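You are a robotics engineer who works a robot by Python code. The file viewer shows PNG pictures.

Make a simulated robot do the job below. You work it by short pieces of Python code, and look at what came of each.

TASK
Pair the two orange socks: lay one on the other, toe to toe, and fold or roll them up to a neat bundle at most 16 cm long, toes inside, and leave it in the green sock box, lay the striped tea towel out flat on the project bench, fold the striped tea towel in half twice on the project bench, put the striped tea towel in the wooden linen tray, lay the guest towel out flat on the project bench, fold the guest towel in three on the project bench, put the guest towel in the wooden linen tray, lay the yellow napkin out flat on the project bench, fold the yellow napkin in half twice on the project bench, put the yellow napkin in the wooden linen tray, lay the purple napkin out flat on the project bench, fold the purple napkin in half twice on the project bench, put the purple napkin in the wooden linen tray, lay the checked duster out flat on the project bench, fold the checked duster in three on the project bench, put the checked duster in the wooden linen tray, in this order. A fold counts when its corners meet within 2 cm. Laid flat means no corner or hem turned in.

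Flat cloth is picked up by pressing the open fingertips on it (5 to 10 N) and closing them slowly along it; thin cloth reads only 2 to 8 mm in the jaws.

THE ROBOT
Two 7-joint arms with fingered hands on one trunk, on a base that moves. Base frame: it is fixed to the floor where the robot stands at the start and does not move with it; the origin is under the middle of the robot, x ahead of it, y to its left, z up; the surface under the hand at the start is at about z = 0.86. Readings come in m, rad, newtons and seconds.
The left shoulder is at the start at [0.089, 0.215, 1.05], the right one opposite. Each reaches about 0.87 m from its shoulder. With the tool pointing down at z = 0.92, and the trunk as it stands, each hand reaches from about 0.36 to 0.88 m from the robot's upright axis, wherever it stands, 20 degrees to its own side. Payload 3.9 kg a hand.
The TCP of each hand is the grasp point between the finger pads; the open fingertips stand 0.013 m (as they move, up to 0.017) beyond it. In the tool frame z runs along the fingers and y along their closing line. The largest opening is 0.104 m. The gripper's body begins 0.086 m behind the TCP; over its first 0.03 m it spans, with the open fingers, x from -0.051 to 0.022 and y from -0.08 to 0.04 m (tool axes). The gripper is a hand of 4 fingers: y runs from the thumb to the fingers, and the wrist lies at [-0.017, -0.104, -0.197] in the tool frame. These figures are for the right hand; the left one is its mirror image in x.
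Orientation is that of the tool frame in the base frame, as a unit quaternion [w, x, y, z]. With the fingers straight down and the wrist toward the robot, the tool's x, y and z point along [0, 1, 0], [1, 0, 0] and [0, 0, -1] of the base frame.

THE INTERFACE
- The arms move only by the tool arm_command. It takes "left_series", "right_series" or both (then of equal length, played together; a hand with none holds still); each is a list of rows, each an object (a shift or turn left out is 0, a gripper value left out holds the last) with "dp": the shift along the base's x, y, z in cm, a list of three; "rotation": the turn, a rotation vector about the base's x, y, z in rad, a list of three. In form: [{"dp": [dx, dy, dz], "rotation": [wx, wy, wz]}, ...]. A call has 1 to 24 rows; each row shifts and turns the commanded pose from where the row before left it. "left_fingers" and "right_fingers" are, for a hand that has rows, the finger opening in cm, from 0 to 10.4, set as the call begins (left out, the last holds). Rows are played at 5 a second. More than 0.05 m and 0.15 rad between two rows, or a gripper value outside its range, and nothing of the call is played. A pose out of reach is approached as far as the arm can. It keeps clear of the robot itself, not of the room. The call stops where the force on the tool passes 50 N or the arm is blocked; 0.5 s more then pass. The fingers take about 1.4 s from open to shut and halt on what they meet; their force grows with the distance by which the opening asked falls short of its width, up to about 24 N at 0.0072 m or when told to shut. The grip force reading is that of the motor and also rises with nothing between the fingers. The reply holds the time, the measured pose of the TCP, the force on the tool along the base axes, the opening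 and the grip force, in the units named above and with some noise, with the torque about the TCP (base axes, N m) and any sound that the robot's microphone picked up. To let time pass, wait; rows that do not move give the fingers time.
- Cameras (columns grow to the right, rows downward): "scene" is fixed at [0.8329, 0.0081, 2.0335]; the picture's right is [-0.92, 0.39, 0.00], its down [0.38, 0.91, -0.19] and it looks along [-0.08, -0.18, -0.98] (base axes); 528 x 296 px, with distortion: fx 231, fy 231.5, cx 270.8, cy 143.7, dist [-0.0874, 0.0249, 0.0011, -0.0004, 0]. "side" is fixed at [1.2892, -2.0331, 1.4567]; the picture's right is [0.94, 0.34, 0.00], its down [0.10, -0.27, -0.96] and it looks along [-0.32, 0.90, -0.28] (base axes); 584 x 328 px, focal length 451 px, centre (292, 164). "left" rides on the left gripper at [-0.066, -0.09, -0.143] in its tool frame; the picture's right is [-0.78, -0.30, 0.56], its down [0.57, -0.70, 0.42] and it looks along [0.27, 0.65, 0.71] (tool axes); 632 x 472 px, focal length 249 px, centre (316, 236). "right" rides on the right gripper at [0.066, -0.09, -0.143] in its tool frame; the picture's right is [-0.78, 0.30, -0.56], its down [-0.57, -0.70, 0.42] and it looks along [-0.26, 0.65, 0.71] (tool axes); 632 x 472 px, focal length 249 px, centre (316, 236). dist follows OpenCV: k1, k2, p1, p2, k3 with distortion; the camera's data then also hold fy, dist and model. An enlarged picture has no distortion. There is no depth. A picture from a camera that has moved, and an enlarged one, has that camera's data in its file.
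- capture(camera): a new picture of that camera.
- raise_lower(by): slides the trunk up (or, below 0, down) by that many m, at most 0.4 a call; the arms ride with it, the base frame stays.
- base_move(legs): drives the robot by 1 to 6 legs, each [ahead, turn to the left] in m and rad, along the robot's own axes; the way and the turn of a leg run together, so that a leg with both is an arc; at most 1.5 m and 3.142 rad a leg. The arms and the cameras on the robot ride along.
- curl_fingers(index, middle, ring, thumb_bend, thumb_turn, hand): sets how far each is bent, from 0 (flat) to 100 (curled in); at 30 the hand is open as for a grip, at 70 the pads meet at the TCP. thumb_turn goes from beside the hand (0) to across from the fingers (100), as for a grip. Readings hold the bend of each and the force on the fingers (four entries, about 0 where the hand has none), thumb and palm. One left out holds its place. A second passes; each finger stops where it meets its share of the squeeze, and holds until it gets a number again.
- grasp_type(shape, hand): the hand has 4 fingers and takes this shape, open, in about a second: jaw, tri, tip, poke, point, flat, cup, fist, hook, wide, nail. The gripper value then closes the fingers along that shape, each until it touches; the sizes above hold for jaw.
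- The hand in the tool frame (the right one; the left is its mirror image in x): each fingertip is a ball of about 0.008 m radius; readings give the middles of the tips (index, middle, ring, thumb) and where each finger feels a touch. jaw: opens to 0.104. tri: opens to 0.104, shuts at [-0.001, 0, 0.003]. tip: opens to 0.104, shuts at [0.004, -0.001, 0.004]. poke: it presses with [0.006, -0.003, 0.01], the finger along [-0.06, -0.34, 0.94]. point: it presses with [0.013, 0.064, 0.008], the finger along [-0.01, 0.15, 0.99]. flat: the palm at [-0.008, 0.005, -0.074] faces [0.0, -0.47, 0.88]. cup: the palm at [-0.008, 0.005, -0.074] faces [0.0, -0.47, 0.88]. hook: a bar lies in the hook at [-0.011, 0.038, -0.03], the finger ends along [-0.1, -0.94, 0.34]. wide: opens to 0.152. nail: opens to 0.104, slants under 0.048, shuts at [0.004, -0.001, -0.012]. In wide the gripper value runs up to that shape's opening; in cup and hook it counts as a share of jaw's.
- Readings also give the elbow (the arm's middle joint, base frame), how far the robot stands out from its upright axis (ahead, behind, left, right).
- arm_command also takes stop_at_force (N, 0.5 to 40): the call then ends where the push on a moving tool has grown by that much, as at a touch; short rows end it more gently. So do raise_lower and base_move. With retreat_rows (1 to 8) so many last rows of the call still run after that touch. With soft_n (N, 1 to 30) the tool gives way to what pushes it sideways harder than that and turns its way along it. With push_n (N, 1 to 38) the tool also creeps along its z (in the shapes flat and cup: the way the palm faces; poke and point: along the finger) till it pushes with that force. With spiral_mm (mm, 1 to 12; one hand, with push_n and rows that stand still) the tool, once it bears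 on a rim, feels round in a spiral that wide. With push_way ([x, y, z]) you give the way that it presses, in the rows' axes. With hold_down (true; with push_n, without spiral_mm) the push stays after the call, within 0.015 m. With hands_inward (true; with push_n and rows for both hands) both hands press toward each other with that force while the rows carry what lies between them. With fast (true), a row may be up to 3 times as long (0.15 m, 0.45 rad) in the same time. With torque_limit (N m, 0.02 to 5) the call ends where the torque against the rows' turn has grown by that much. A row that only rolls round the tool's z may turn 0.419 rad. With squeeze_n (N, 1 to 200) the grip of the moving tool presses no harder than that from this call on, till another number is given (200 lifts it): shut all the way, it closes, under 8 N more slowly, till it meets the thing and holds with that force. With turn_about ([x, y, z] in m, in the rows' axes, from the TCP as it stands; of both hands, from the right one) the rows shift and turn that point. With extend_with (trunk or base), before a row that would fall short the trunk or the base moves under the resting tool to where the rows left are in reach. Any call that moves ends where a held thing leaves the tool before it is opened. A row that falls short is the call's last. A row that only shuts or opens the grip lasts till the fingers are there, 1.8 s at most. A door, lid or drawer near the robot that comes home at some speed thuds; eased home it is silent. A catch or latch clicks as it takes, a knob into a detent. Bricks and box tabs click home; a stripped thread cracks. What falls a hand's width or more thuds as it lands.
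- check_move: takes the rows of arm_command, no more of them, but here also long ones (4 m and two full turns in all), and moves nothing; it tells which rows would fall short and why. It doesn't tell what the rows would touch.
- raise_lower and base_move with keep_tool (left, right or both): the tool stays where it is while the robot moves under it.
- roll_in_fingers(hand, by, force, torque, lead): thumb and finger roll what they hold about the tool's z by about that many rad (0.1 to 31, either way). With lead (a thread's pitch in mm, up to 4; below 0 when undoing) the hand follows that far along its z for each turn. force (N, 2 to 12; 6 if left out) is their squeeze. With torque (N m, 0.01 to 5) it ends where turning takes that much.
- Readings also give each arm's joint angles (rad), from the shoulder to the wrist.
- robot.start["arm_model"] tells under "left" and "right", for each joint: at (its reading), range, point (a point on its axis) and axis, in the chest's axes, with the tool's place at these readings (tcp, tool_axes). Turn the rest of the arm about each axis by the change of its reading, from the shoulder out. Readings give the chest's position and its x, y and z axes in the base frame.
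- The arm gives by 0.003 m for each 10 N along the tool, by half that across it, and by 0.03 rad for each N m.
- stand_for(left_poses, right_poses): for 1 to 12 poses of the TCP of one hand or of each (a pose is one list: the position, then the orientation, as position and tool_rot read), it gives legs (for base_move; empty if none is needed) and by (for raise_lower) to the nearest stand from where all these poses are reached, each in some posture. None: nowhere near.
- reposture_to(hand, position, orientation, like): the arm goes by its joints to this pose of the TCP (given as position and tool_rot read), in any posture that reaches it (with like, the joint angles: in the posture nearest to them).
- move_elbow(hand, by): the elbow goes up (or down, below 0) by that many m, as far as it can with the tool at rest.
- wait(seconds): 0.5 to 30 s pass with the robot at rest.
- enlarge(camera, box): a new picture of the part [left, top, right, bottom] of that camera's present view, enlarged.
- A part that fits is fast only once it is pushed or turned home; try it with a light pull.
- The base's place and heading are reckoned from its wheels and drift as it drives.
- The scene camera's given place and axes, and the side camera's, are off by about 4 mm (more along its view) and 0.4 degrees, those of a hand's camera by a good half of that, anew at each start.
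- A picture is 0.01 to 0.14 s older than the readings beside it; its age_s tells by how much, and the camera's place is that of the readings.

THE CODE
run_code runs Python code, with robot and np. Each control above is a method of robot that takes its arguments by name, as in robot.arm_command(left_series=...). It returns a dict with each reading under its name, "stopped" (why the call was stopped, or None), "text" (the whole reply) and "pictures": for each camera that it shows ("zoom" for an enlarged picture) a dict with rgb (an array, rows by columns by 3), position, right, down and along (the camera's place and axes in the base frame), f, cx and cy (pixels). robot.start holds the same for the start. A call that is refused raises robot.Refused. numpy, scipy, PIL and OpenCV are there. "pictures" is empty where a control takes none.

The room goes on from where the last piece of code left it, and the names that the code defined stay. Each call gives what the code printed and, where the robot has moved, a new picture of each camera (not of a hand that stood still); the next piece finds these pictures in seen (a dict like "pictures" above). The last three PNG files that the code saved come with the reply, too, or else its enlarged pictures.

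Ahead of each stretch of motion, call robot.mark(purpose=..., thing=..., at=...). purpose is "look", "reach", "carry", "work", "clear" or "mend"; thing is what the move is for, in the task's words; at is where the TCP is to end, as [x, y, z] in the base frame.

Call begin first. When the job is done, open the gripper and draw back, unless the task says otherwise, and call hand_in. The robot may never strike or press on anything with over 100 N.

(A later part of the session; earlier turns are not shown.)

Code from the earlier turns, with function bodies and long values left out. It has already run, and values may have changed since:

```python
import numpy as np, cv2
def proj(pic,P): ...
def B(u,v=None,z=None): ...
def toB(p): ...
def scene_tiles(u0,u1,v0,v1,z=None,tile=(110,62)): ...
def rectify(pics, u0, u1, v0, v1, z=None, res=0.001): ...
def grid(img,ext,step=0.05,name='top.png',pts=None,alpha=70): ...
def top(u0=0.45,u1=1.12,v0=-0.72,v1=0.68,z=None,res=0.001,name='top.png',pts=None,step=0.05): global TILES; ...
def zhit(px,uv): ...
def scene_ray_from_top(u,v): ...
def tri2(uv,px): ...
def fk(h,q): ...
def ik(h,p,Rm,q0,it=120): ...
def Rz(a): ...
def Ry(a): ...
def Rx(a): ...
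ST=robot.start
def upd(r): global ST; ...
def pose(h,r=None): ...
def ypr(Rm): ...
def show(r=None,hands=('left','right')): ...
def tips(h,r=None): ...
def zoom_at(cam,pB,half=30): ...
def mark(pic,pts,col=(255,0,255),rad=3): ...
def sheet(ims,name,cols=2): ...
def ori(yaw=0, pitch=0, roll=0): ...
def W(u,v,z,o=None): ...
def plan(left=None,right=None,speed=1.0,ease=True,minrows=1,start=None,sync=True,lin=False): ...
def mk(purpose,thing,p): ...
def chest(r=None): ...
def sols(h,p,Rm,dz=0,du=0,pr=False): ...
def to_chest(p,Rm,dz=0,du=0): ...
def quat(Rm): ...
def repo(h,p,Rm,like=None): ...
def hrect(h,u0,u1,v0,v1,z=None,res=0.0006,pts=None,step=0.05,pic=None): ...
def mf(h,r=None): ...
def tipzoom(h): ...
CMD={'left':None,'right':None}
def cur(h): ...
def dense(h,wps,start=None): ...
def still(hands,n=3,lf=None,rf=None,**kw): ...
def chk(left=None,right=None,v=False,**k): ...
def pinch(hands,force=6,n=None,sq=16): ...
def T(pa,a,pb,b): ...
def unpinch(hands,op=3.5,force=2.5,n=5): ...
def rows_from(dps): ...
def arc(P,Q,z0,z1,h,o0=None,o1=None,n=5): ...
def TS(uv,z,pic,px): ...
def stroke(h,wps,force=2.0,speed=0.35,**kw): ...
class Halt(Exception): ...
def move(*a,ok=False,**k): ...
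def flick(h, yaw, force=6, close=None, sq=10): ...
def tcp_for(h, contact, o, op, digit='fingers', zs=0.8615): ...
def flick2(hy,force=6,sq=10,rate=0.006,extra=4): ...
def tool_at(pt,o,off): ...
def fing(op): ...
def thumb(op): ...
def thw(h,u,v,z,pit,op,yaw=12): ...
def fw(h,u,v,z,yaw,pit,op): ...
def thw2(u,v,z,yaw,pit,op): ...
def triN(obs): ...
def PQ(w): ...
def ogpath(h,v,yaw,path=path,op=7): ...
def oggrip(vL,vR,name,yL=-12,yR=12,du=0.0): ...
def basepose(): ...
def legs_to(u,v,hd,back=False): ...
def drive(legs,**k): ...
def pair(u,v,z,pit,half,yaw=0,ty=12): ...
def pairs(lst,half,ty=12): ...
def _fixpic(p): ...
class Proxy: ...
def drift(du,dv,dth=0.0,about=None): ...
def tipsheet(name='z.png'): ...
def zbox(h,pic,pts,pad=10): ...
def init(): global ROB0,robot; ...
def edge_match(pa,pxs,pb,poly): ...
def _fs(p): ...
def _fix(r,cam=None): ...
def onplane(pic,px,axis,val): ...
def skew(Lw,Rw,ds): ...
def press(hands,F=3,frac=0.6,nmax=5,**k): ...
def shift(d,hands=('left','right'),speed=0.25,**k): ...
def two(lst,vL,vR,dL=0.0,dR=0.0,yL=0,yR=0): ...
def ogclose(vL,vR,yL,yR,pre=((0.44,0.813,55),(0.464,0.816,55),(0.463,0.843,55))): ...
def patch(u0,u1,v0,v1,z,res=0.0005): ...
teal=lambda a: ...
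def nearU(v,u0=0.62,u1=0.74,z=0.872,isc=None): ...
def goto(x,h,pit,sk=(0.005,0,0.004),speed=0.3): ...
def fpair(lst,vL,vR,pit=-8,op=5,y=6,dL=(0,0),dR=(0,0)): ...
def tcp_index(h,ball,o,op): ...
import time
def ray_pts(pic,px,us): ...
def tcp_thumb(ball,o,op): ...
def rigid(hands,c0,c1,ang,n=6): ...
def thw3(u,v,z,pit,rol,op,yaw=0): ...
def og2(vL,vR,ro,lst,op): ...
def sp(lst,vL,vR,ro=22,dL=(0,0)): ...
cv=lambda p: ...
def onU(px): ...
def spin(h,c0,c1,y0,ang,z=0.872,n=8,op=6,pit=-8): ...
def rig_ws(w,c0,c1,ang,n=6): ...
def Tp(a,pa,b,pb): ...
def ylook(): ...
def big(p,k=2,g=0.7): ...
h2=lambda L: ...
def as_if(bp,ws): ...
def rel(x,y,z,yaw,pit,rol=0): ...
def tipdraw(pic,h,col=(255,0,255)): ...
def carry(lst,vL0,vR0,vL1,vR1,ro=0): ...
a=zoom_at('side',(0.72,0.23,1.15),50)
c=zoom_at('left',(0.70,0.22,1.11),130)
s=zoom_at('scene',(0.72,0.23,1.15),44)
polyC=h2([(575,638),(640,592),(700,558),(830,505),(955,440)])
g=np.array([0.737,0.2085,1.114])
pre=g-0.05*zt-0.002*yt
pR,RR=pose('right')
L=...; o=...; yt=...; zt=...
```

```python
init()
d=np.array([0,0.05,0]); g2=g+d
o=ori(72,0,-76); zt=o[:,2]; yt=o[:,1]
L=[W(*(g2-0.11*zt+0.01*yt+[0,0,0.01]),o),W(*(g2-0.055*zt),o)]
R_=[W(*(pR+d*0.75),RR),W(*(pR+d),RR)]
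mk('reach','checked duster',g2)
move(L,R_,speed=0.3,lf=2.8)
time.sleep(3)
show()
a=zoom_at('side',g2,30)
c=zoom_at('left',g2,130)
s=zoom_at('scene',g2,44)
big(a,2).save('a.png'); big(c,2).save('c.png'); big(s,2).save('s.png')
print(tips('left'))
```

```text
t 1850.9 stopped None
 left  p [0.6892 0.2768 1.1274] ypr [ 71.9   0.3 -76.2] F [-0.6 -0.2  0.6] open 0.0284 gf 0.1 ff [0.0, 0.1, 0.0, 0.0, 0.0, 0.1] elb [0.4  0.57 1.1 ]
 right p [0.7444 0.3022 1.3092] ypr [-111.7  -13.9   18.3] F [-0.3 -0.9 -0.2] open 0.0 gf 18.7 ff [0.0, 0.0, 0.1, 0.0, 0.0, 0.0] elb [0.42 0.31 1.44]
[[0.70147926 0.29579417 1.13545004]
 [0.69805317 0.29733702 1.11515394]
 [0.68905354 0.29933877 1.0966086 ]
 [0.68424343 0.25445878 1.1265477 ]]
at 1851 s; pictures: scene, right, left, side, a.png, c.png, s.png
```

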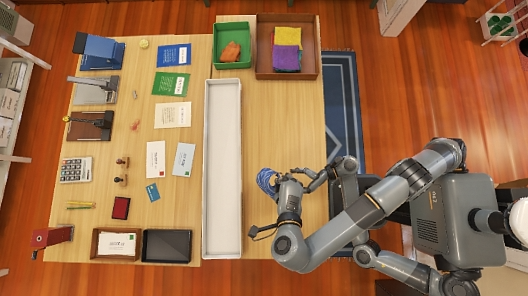

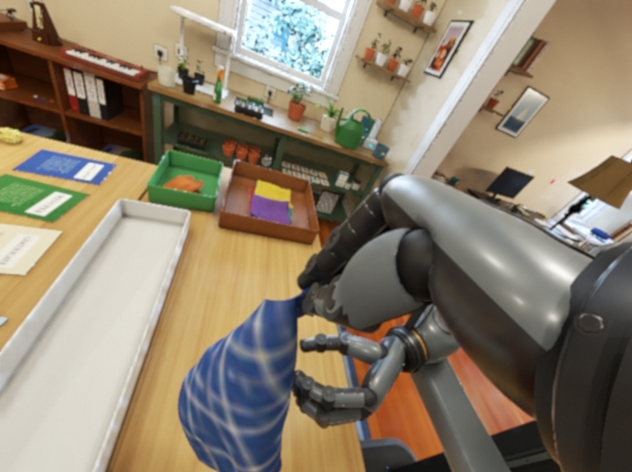

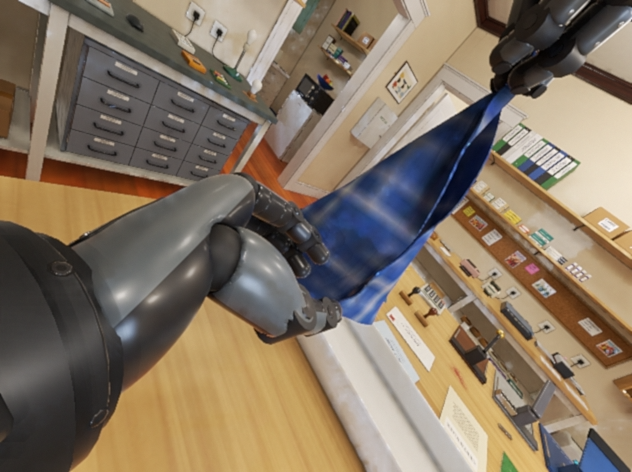

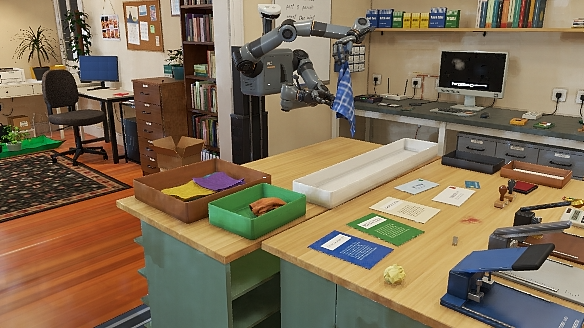

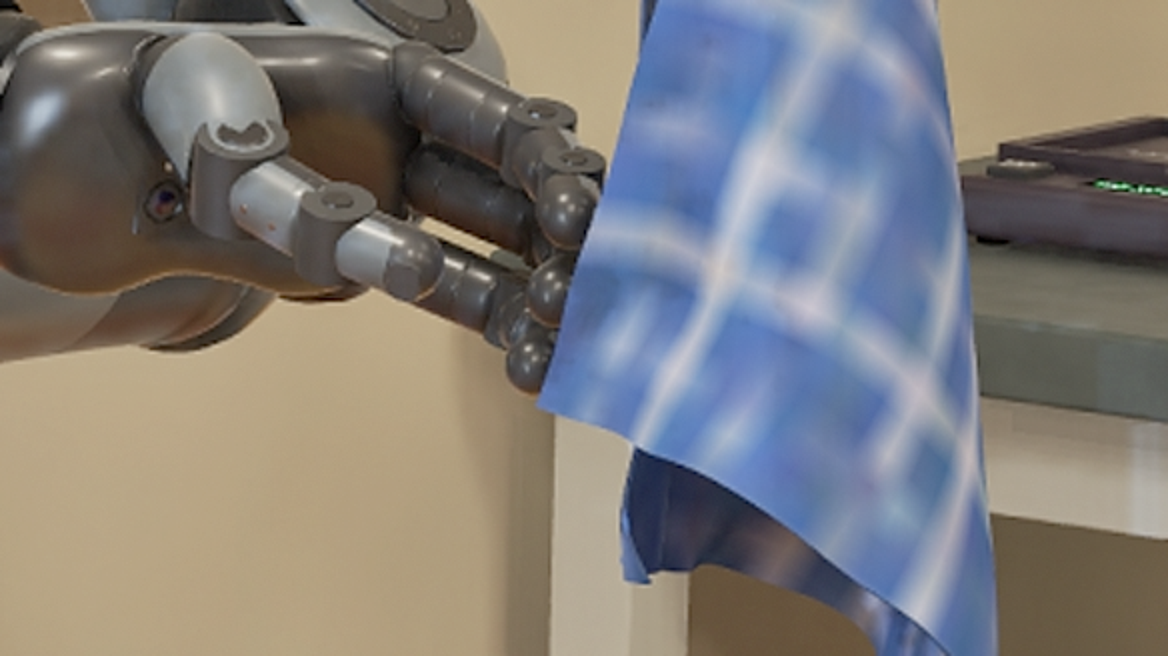

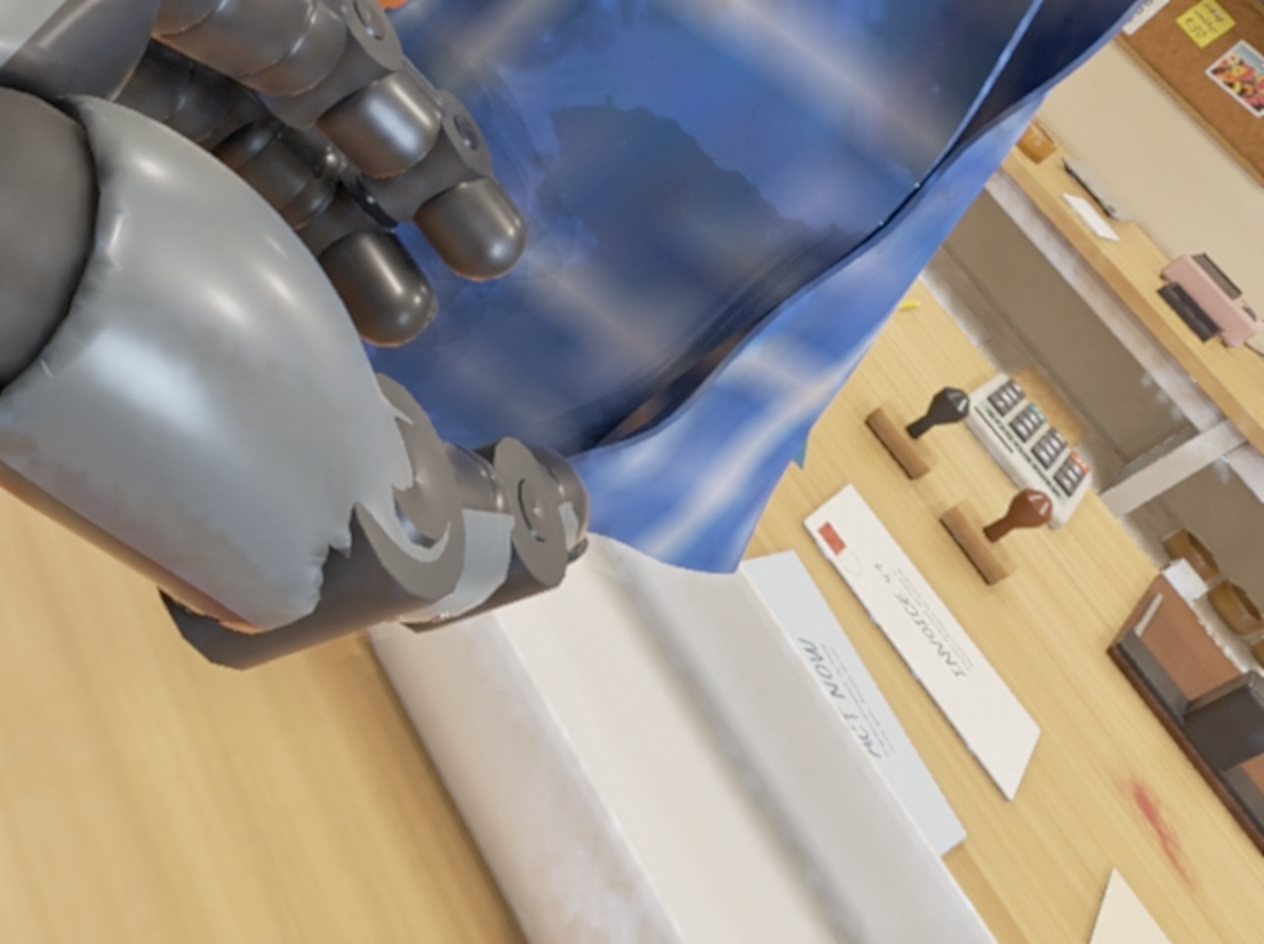

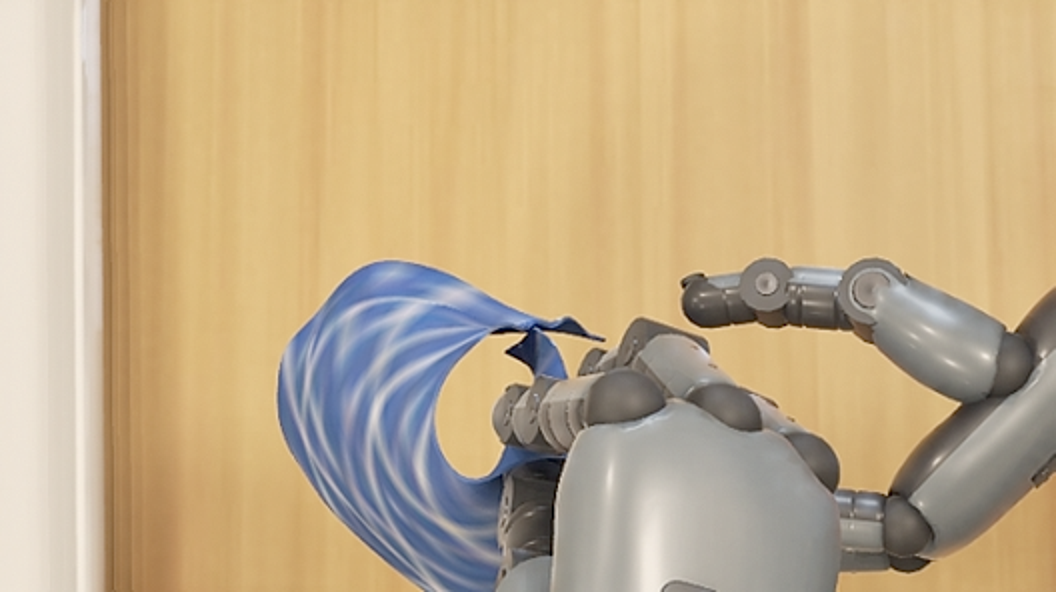

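```python
init()
print(T(s,(301.5,170),a,(269,203)))
print('other corner',T(s,(252.5,175),a,(324,291)))
polyA=h2([(560,462),(590,450),(660,425),(720,365),(790,297),(880,232),(950,160),(1030,90)])
print(edge_match(a,h2([(545,380),(556,335),(570,285),(590,225),(610,160)]),c,polyA))
# camera check with thumb
tp=tips('left')
print('thumb px side',proj(a,B(tp[3]))[0]*2,'scene',proj(s,B(tp[3]))[0]*2,'left',proj(c,B(tp[3]))[0]*2)
print('index px side',proj(a,B(tp[0]))[0]*2,'left',proj(c,B(tp[0]))[0]*2)
print(fing(2.0),thumb(2.0),fing(2.8))
```

```text
(array([0.713, 0.268, 1.096]), np.float64(0.0022))
other corner (array([0.746, 0.27 , 1.058]), np.float64(0.0016))
[[0.721 0.263 1.108]
 [0.72  0.265 1.115]
 [0.726 0.261 1.128]
 [0.73  0.263 1.142]
 [0.734 0.265 1.157]]
thumb px side [411.93329697 273.98539581] scene [698.67366434 289.2074773 ] left [526.12540409 519.95548182]
index px side [577.10090043 224.40799758] left [485.52865295 240.00649124]
[0, 0.019, 0.004] [0, -0.019, 0.0025] [0, 0.023, 0.004]
at 1851 s; pictures: none, as the robot has not moved
```

```python
init()
L=[W(0.708,0.2625,1.118,o),W(0.722,0.252,1.113,o),W(0.734,0.244,1.110,o)]
print(chk(L,None))
mk('reach','checked duster',(0.734,0.244,1.110))
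move(L,None,speed=0.12,lf=2.1)
time.sleep(1.5)
show(['left'])
a=zoom_at('side',g2,24)
c=zoom_at('left',pose('left')[0],100)
s=zoom_at('scene',g2,44)
big(a,2).save('a.png'); big(c,2).save('c.png'); big(s,2).save('s.png')
print(tips('left'))
```

```text
True
Traceback (most recent call last):
  File "code482", line 7, in <module>
    show(['left'])
    ~~~~^^^^^^^^^^
  File "code6", line 14, in show
    print('t',r['time'],'stopped',r['stopped'])
              ~^^^^^^^^
TypeError: list indices must be integers or slices, not str
at 1854 s; pictures: scene, left, side
```

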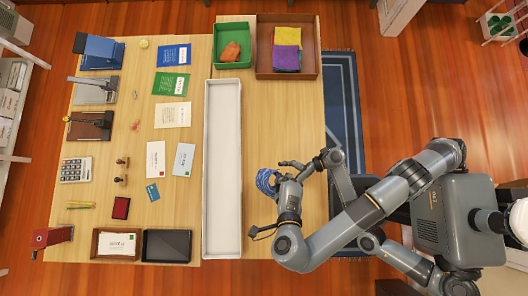

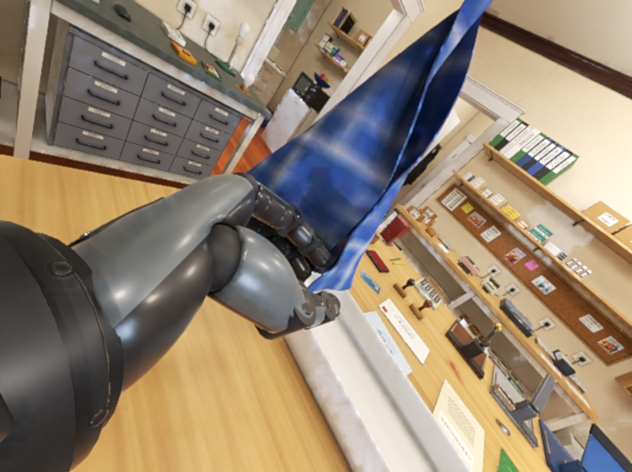

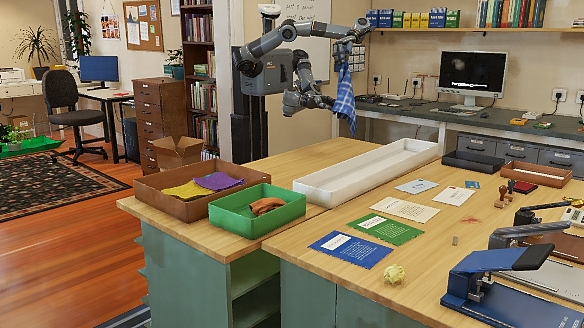

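```python
init()
show()
a=zoom_at('side',g2,24)
c=zoom_at('left',pose('left')[0],80)
s=zoom_at('scene',g2,44)
big(a,2).save('a.png'); big(c,2).save('c.png'); big(s,2).save('s.png')
print(tips('left'))
```

```text
t 1854.0 stopped None
 left  p [0.7328 0.2423 1.1103] ypr [ 72.   -0.3 -75.9] F [0.1 0.5 0.4] open 0.02 gf 0.1 ff [0.0, 0.0, 0.1, 0.1, 0.1, 0.1] elb [0.38 0.52 1.1 ]
 right p [0.7442 0.3022 1.3091] ypr [-111.7  -13.9   18.3] F [ 0.2  0.4 -0.2] open 0.0 gf 18.4 ff [0.0, 0.0, 0.0, 0.0, 0.0, 0.0] elb [0.42 0.31 1.44]
[[0.7452147  0.2578192  1.11770725]
 [0.7396433  0.25994129 1.0985838 ]
 [0.73118694 0.26141517 1.08081564]
 [0.72924776 0.22382973 1.10951989]]
at 1855 s; pictures: a.png, c.png, s.png
```

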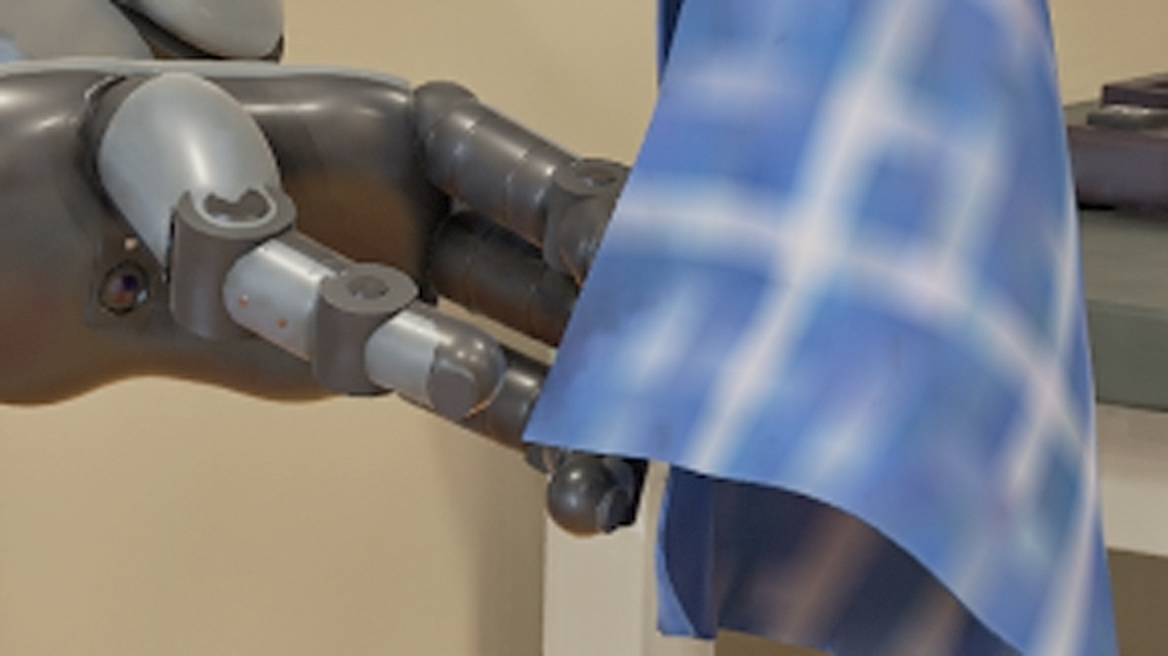

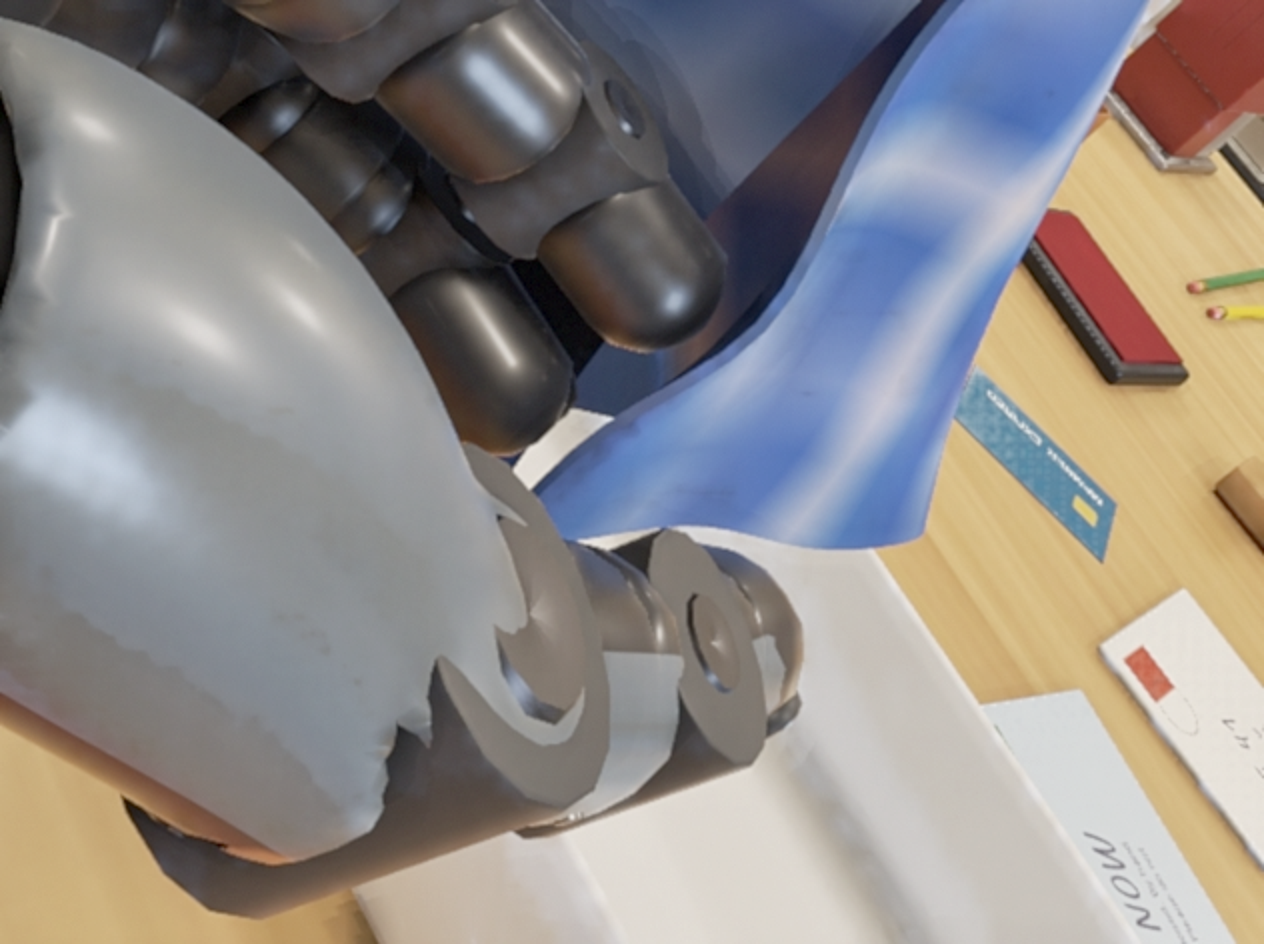

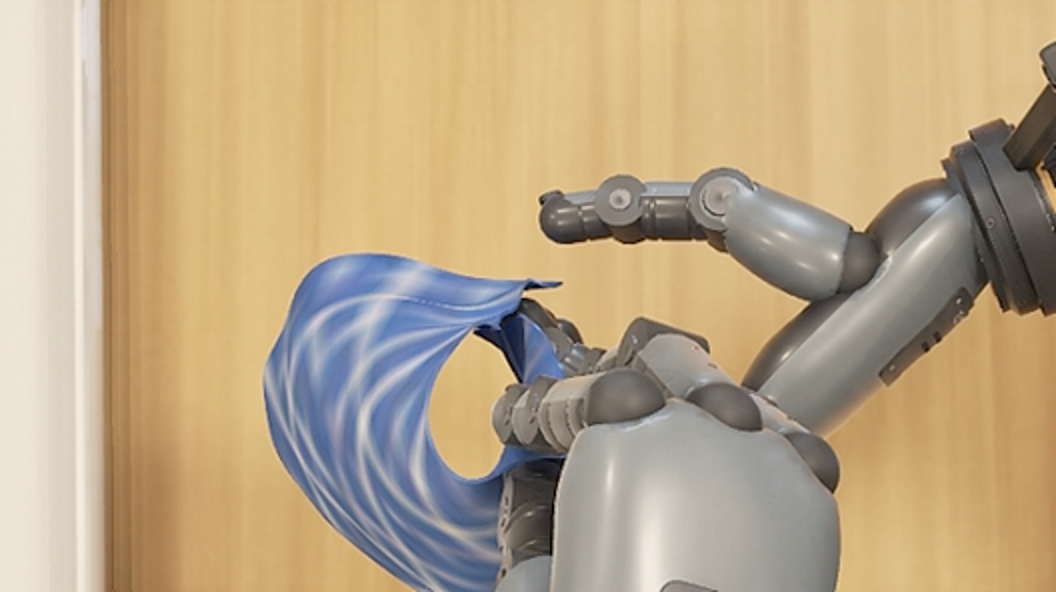

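```python
init()
print(T(s,(281,142),a,(262,220)))
o2=ori(76,0,-76)
L=[W(0.7495,0.2435,1.1105,o2)]
print(chk(L,None))
move(L,None,speed=0.12)
time.sleep(1.5)
show()
a=zoom_at('side',g2,24)
c=zoom_at('left',pose('left')[0],80)
s=zoom_at('scene',g2,44)
big(a,2).save('a.png'); big(c,2).save('c.png'); big(s,2).save('s.png')
print(tips('left'))
```

```text
(array([0.727, 0.25 , 1.095]), np.float64(0.0018))
1 rows: left hand would fall short: row 1 (row 1: the arm would meet the robot's body; short by 0.016 m and 0.07 rad; the last pose is in reach with the trunk moved by -0.05 m; with extend_with the robot looks for a place from which the rows are in reach)
False
OFF left [-0.0156 -0.0006 -0.0003] 
t 1855.4 stopped None
 left  p [0.7339 0.2429 1.1102] ypr [ 72.3  -0.3 -76. ] F [ 0.4 -0.1  0.4] open 0.02 gf 0.2 ff [0.0, 0.1, 0.0, 0.0, 0.1, 0.0] elb [0.38 0.52 1.11]
 right p [0.7442 0.302  1.309 ] ypr [-111.7  -13.9   18.3] F [-0.1  0.1  0.4] open 0.0 gf 18.0 ff [0.1, 0.0, 0.0, 0.1, 0.1, 0.1] elb [0.42 0.31 1.44]
[[0.74620023 0.25843751 1.11761461]
 [0.74065038 0.26051875 1.09848041]
 [0.73221633 0.26193981 1.08069735]
 [0.73040088 0.22436933 1.10942927]]
at 1856 s; pictures: scene, side, a.png, c.png, s.png
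```

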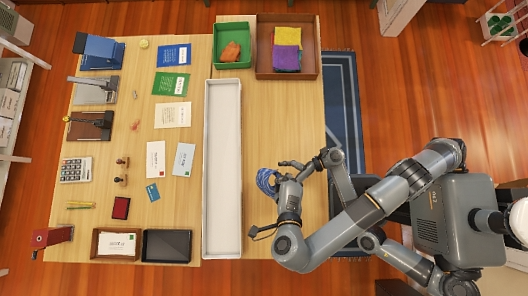

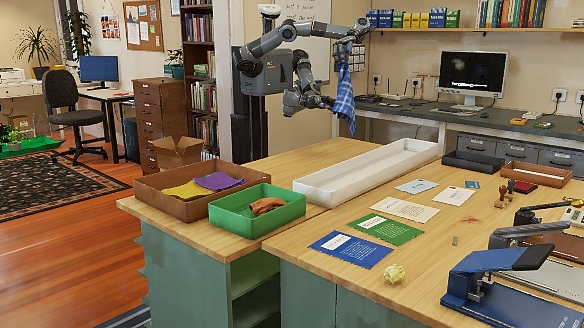

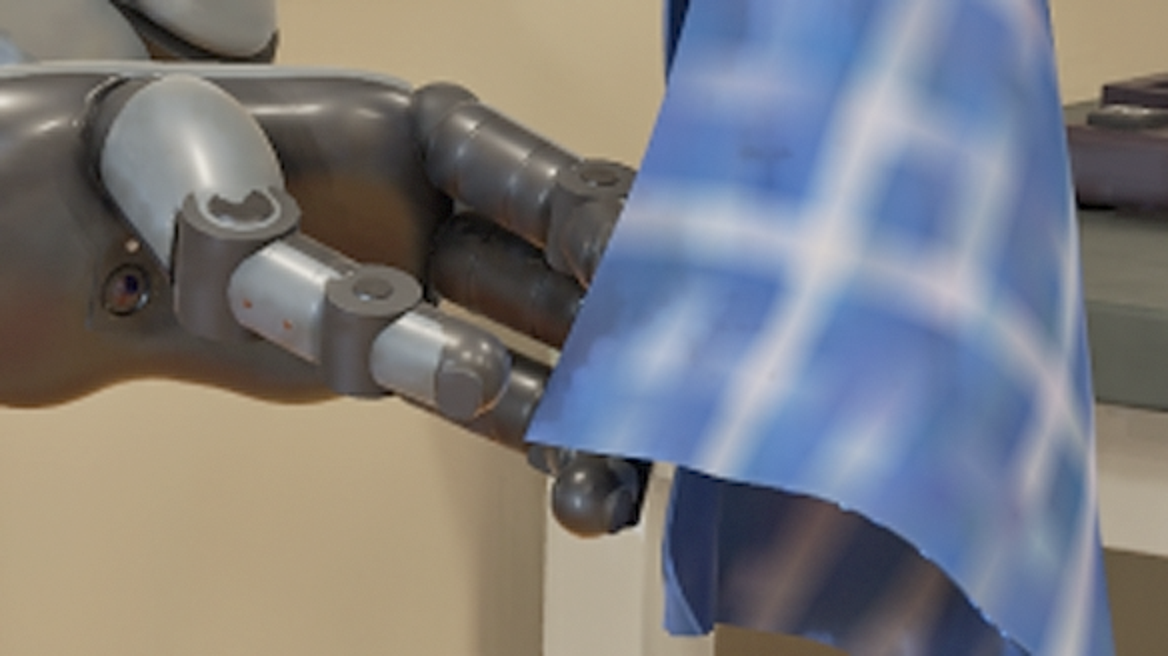

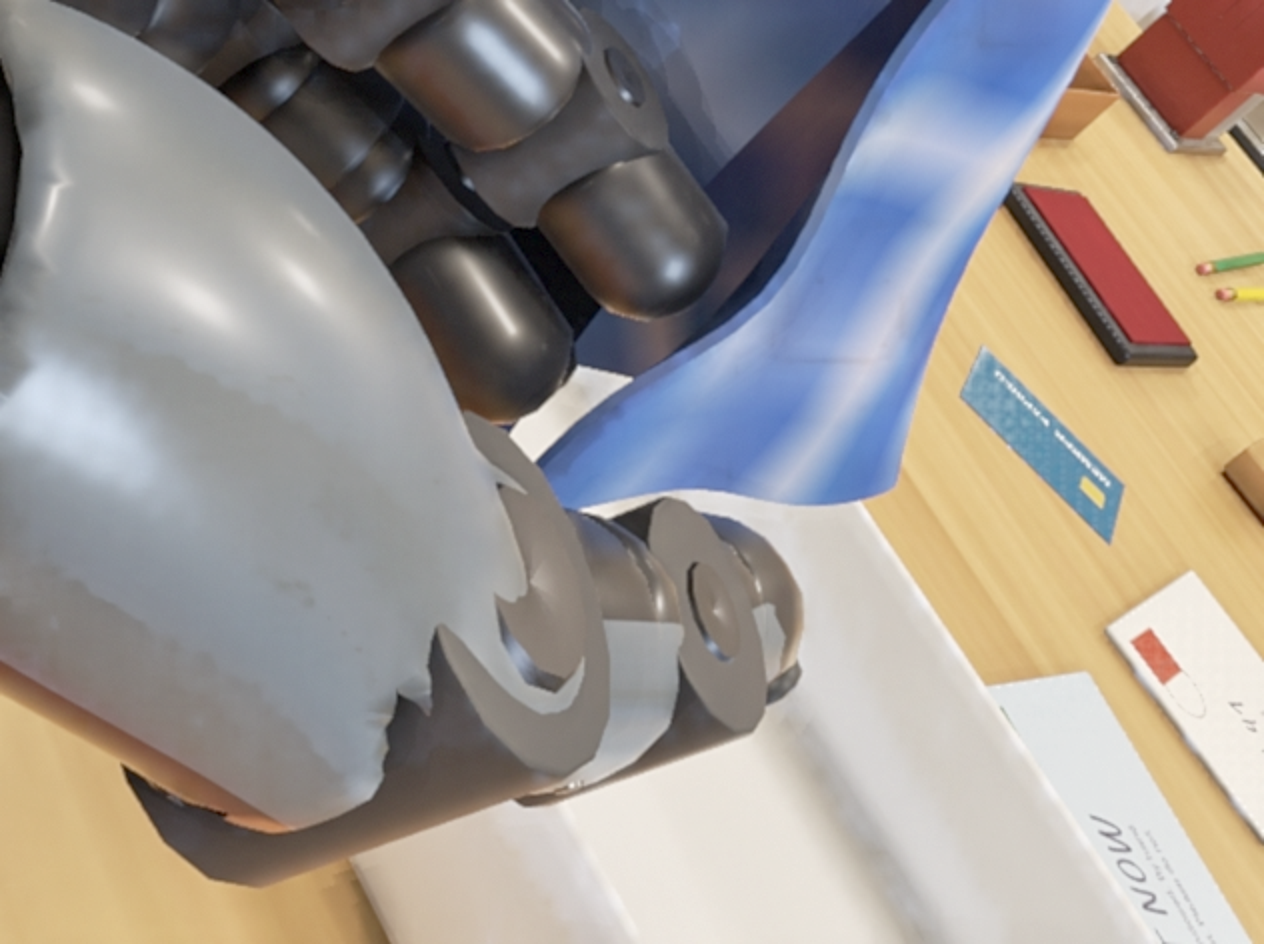

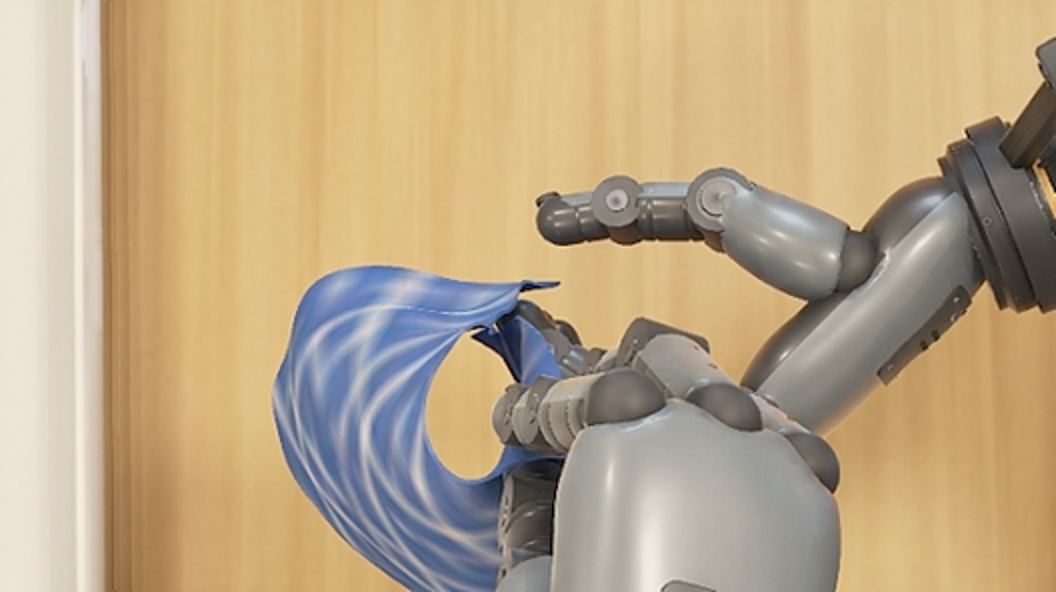

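```python
init()
CMD['left']=None
for yaw,rol in [(72,-76),(70,-72),(68,-74),(66,-76),(72,-68)]:
    L=[W(0.750,0.2445,1.1105,ori(yaw,0,rol))]
    ok=chk(L,None); print(yaw,rol,ok)
    if ok: break
if ok:
    move(L,None,speed=0.12)
    time.sleep(1.5)
    show()
    a=zoom_at('side',g2,24)
    c=zoom_at('left',pose('left')[0],80)
    s=zoom_at('scene',g2,44)
    big(a,2).save('a.png'); big(c,2).save('c.png'); big(s,2).save('s.png')
    print(tips('left'))
```

```text
1 rows: left hand would fall short: row 1 (row 1: the arm would meet the robot's body; short by 0.016 m and 0.0 rad; the last pose is in reach with the trunk moved by -0.05 m; with extend_with the robot looks for a place from which the rows are in reach)
72 -76 False
70 -72 True
t 1857.3 stopped None
 left  p [0.7503 0.2436 1.1108] ypr [ 70.2   0.  -71.8] F [ 0.5 -0.9  0. ] open 0.02 gf 0.0 ff [0.1, 0.0, 0.1, 0.1, 0.1, 0.0] elb [0.4  0.53 1.13]
 right p [0.7443 0.3023 1.309 ] ypr [-111.7  -13.9   18.3] F [-0.3 -0.  -0.2] open 0.0 gf 18.1 ff [0.0, 0.1, 0.0, 0.0, 0.0, 0.0] elb [0.42 0.31 1.44]
[[0.76367056 0.25853528 1.11758206]
 [0.7568631  0.26119072 1.09893113]
 [0.74725162 0.26326357 1.08182228]
 [0.74607445 0.22522442 1.10996473]]
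at 1858 s; pictures: scene, left, side, a.png, c.png, s.png
```

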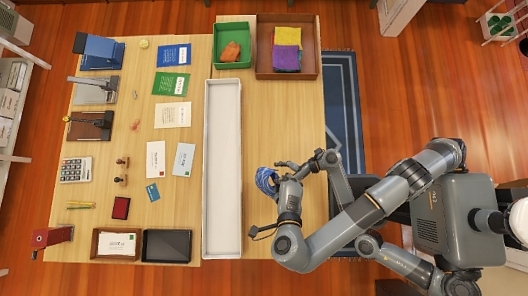

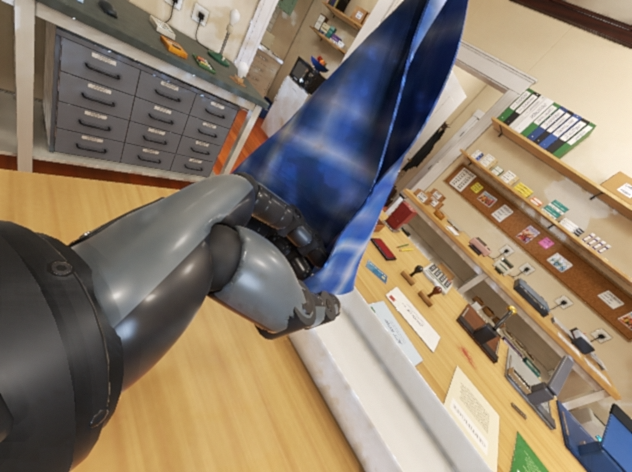

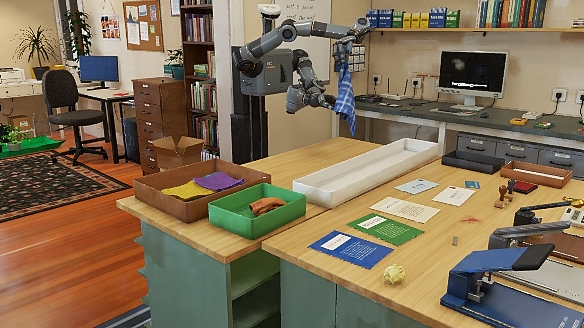

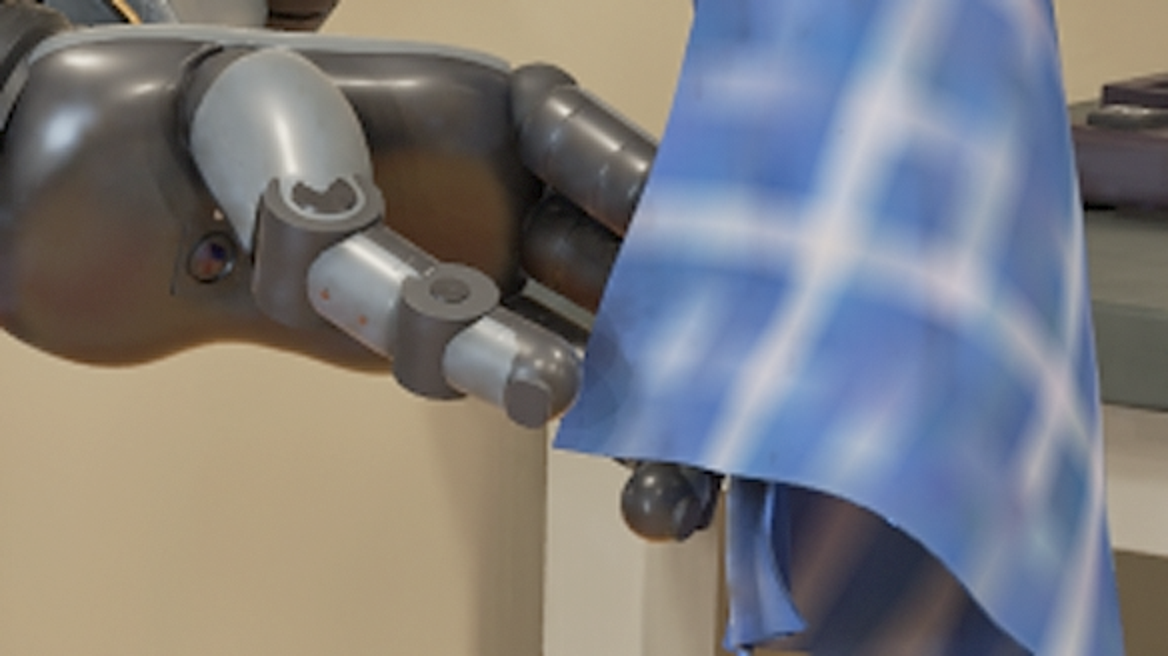

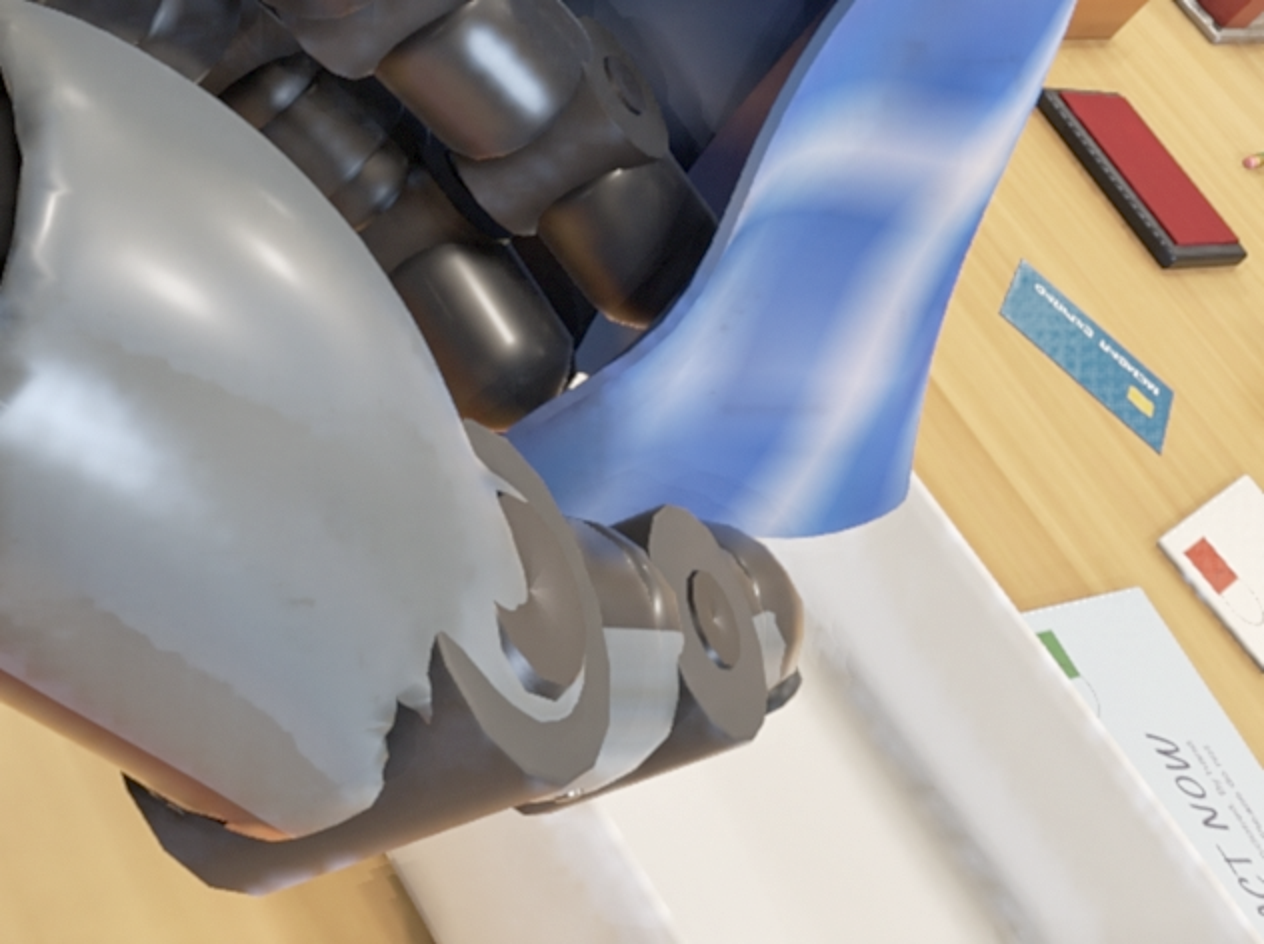

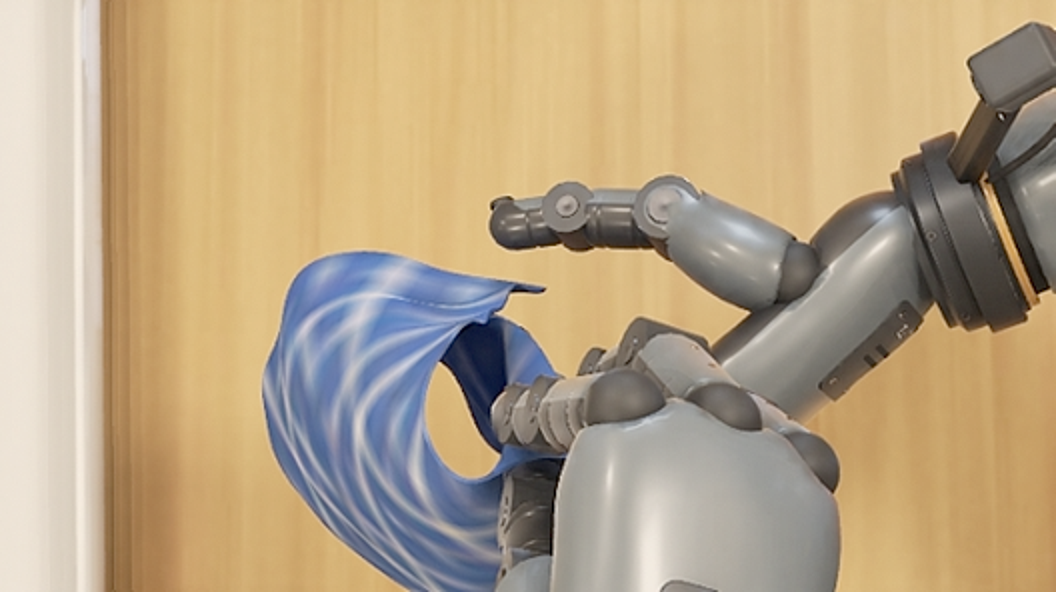

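```python
init()
still(['left'],6,lf=0,squeeze_n=18)
if ST['left_gripper_force']<15: still(['left'],3)
show()
a=zoom_at('side',g2,24)
c=zoom_at('left',pose('left')[0],80)
big(a,2).save('a.png'); big(c,2).save('c.png')
print('dist',np.linalg.norm(pose('left')[0]-pose('right')[0]))
```

```text
t 1859.9 stopped None
 left  p [0.7501 0.2435 1.111 ] ypr [ 70.2   0.  -71.8] F [ 0.8  0.6 -0.4] open 0.0 gf 17.9 ff [0.0, 0.0, 0.0, 0.1, 0.1, 0.1] elb [0.4  0.53 1.13]
 right p [0.7442 0.3021 1.309 ] ypr [-111.7  -13.9   18.3] F [ 0.3  0.5 -0.7] open 0.0 gf 18.1 ff [0.0, 0.0, 0.0, 0.0, 0.0, 0.0] elb [0.42 0.31 1.44]
dist 0.2065660427078952
at 1861 s; pictures: scene, left, side, a.png, c.png
```

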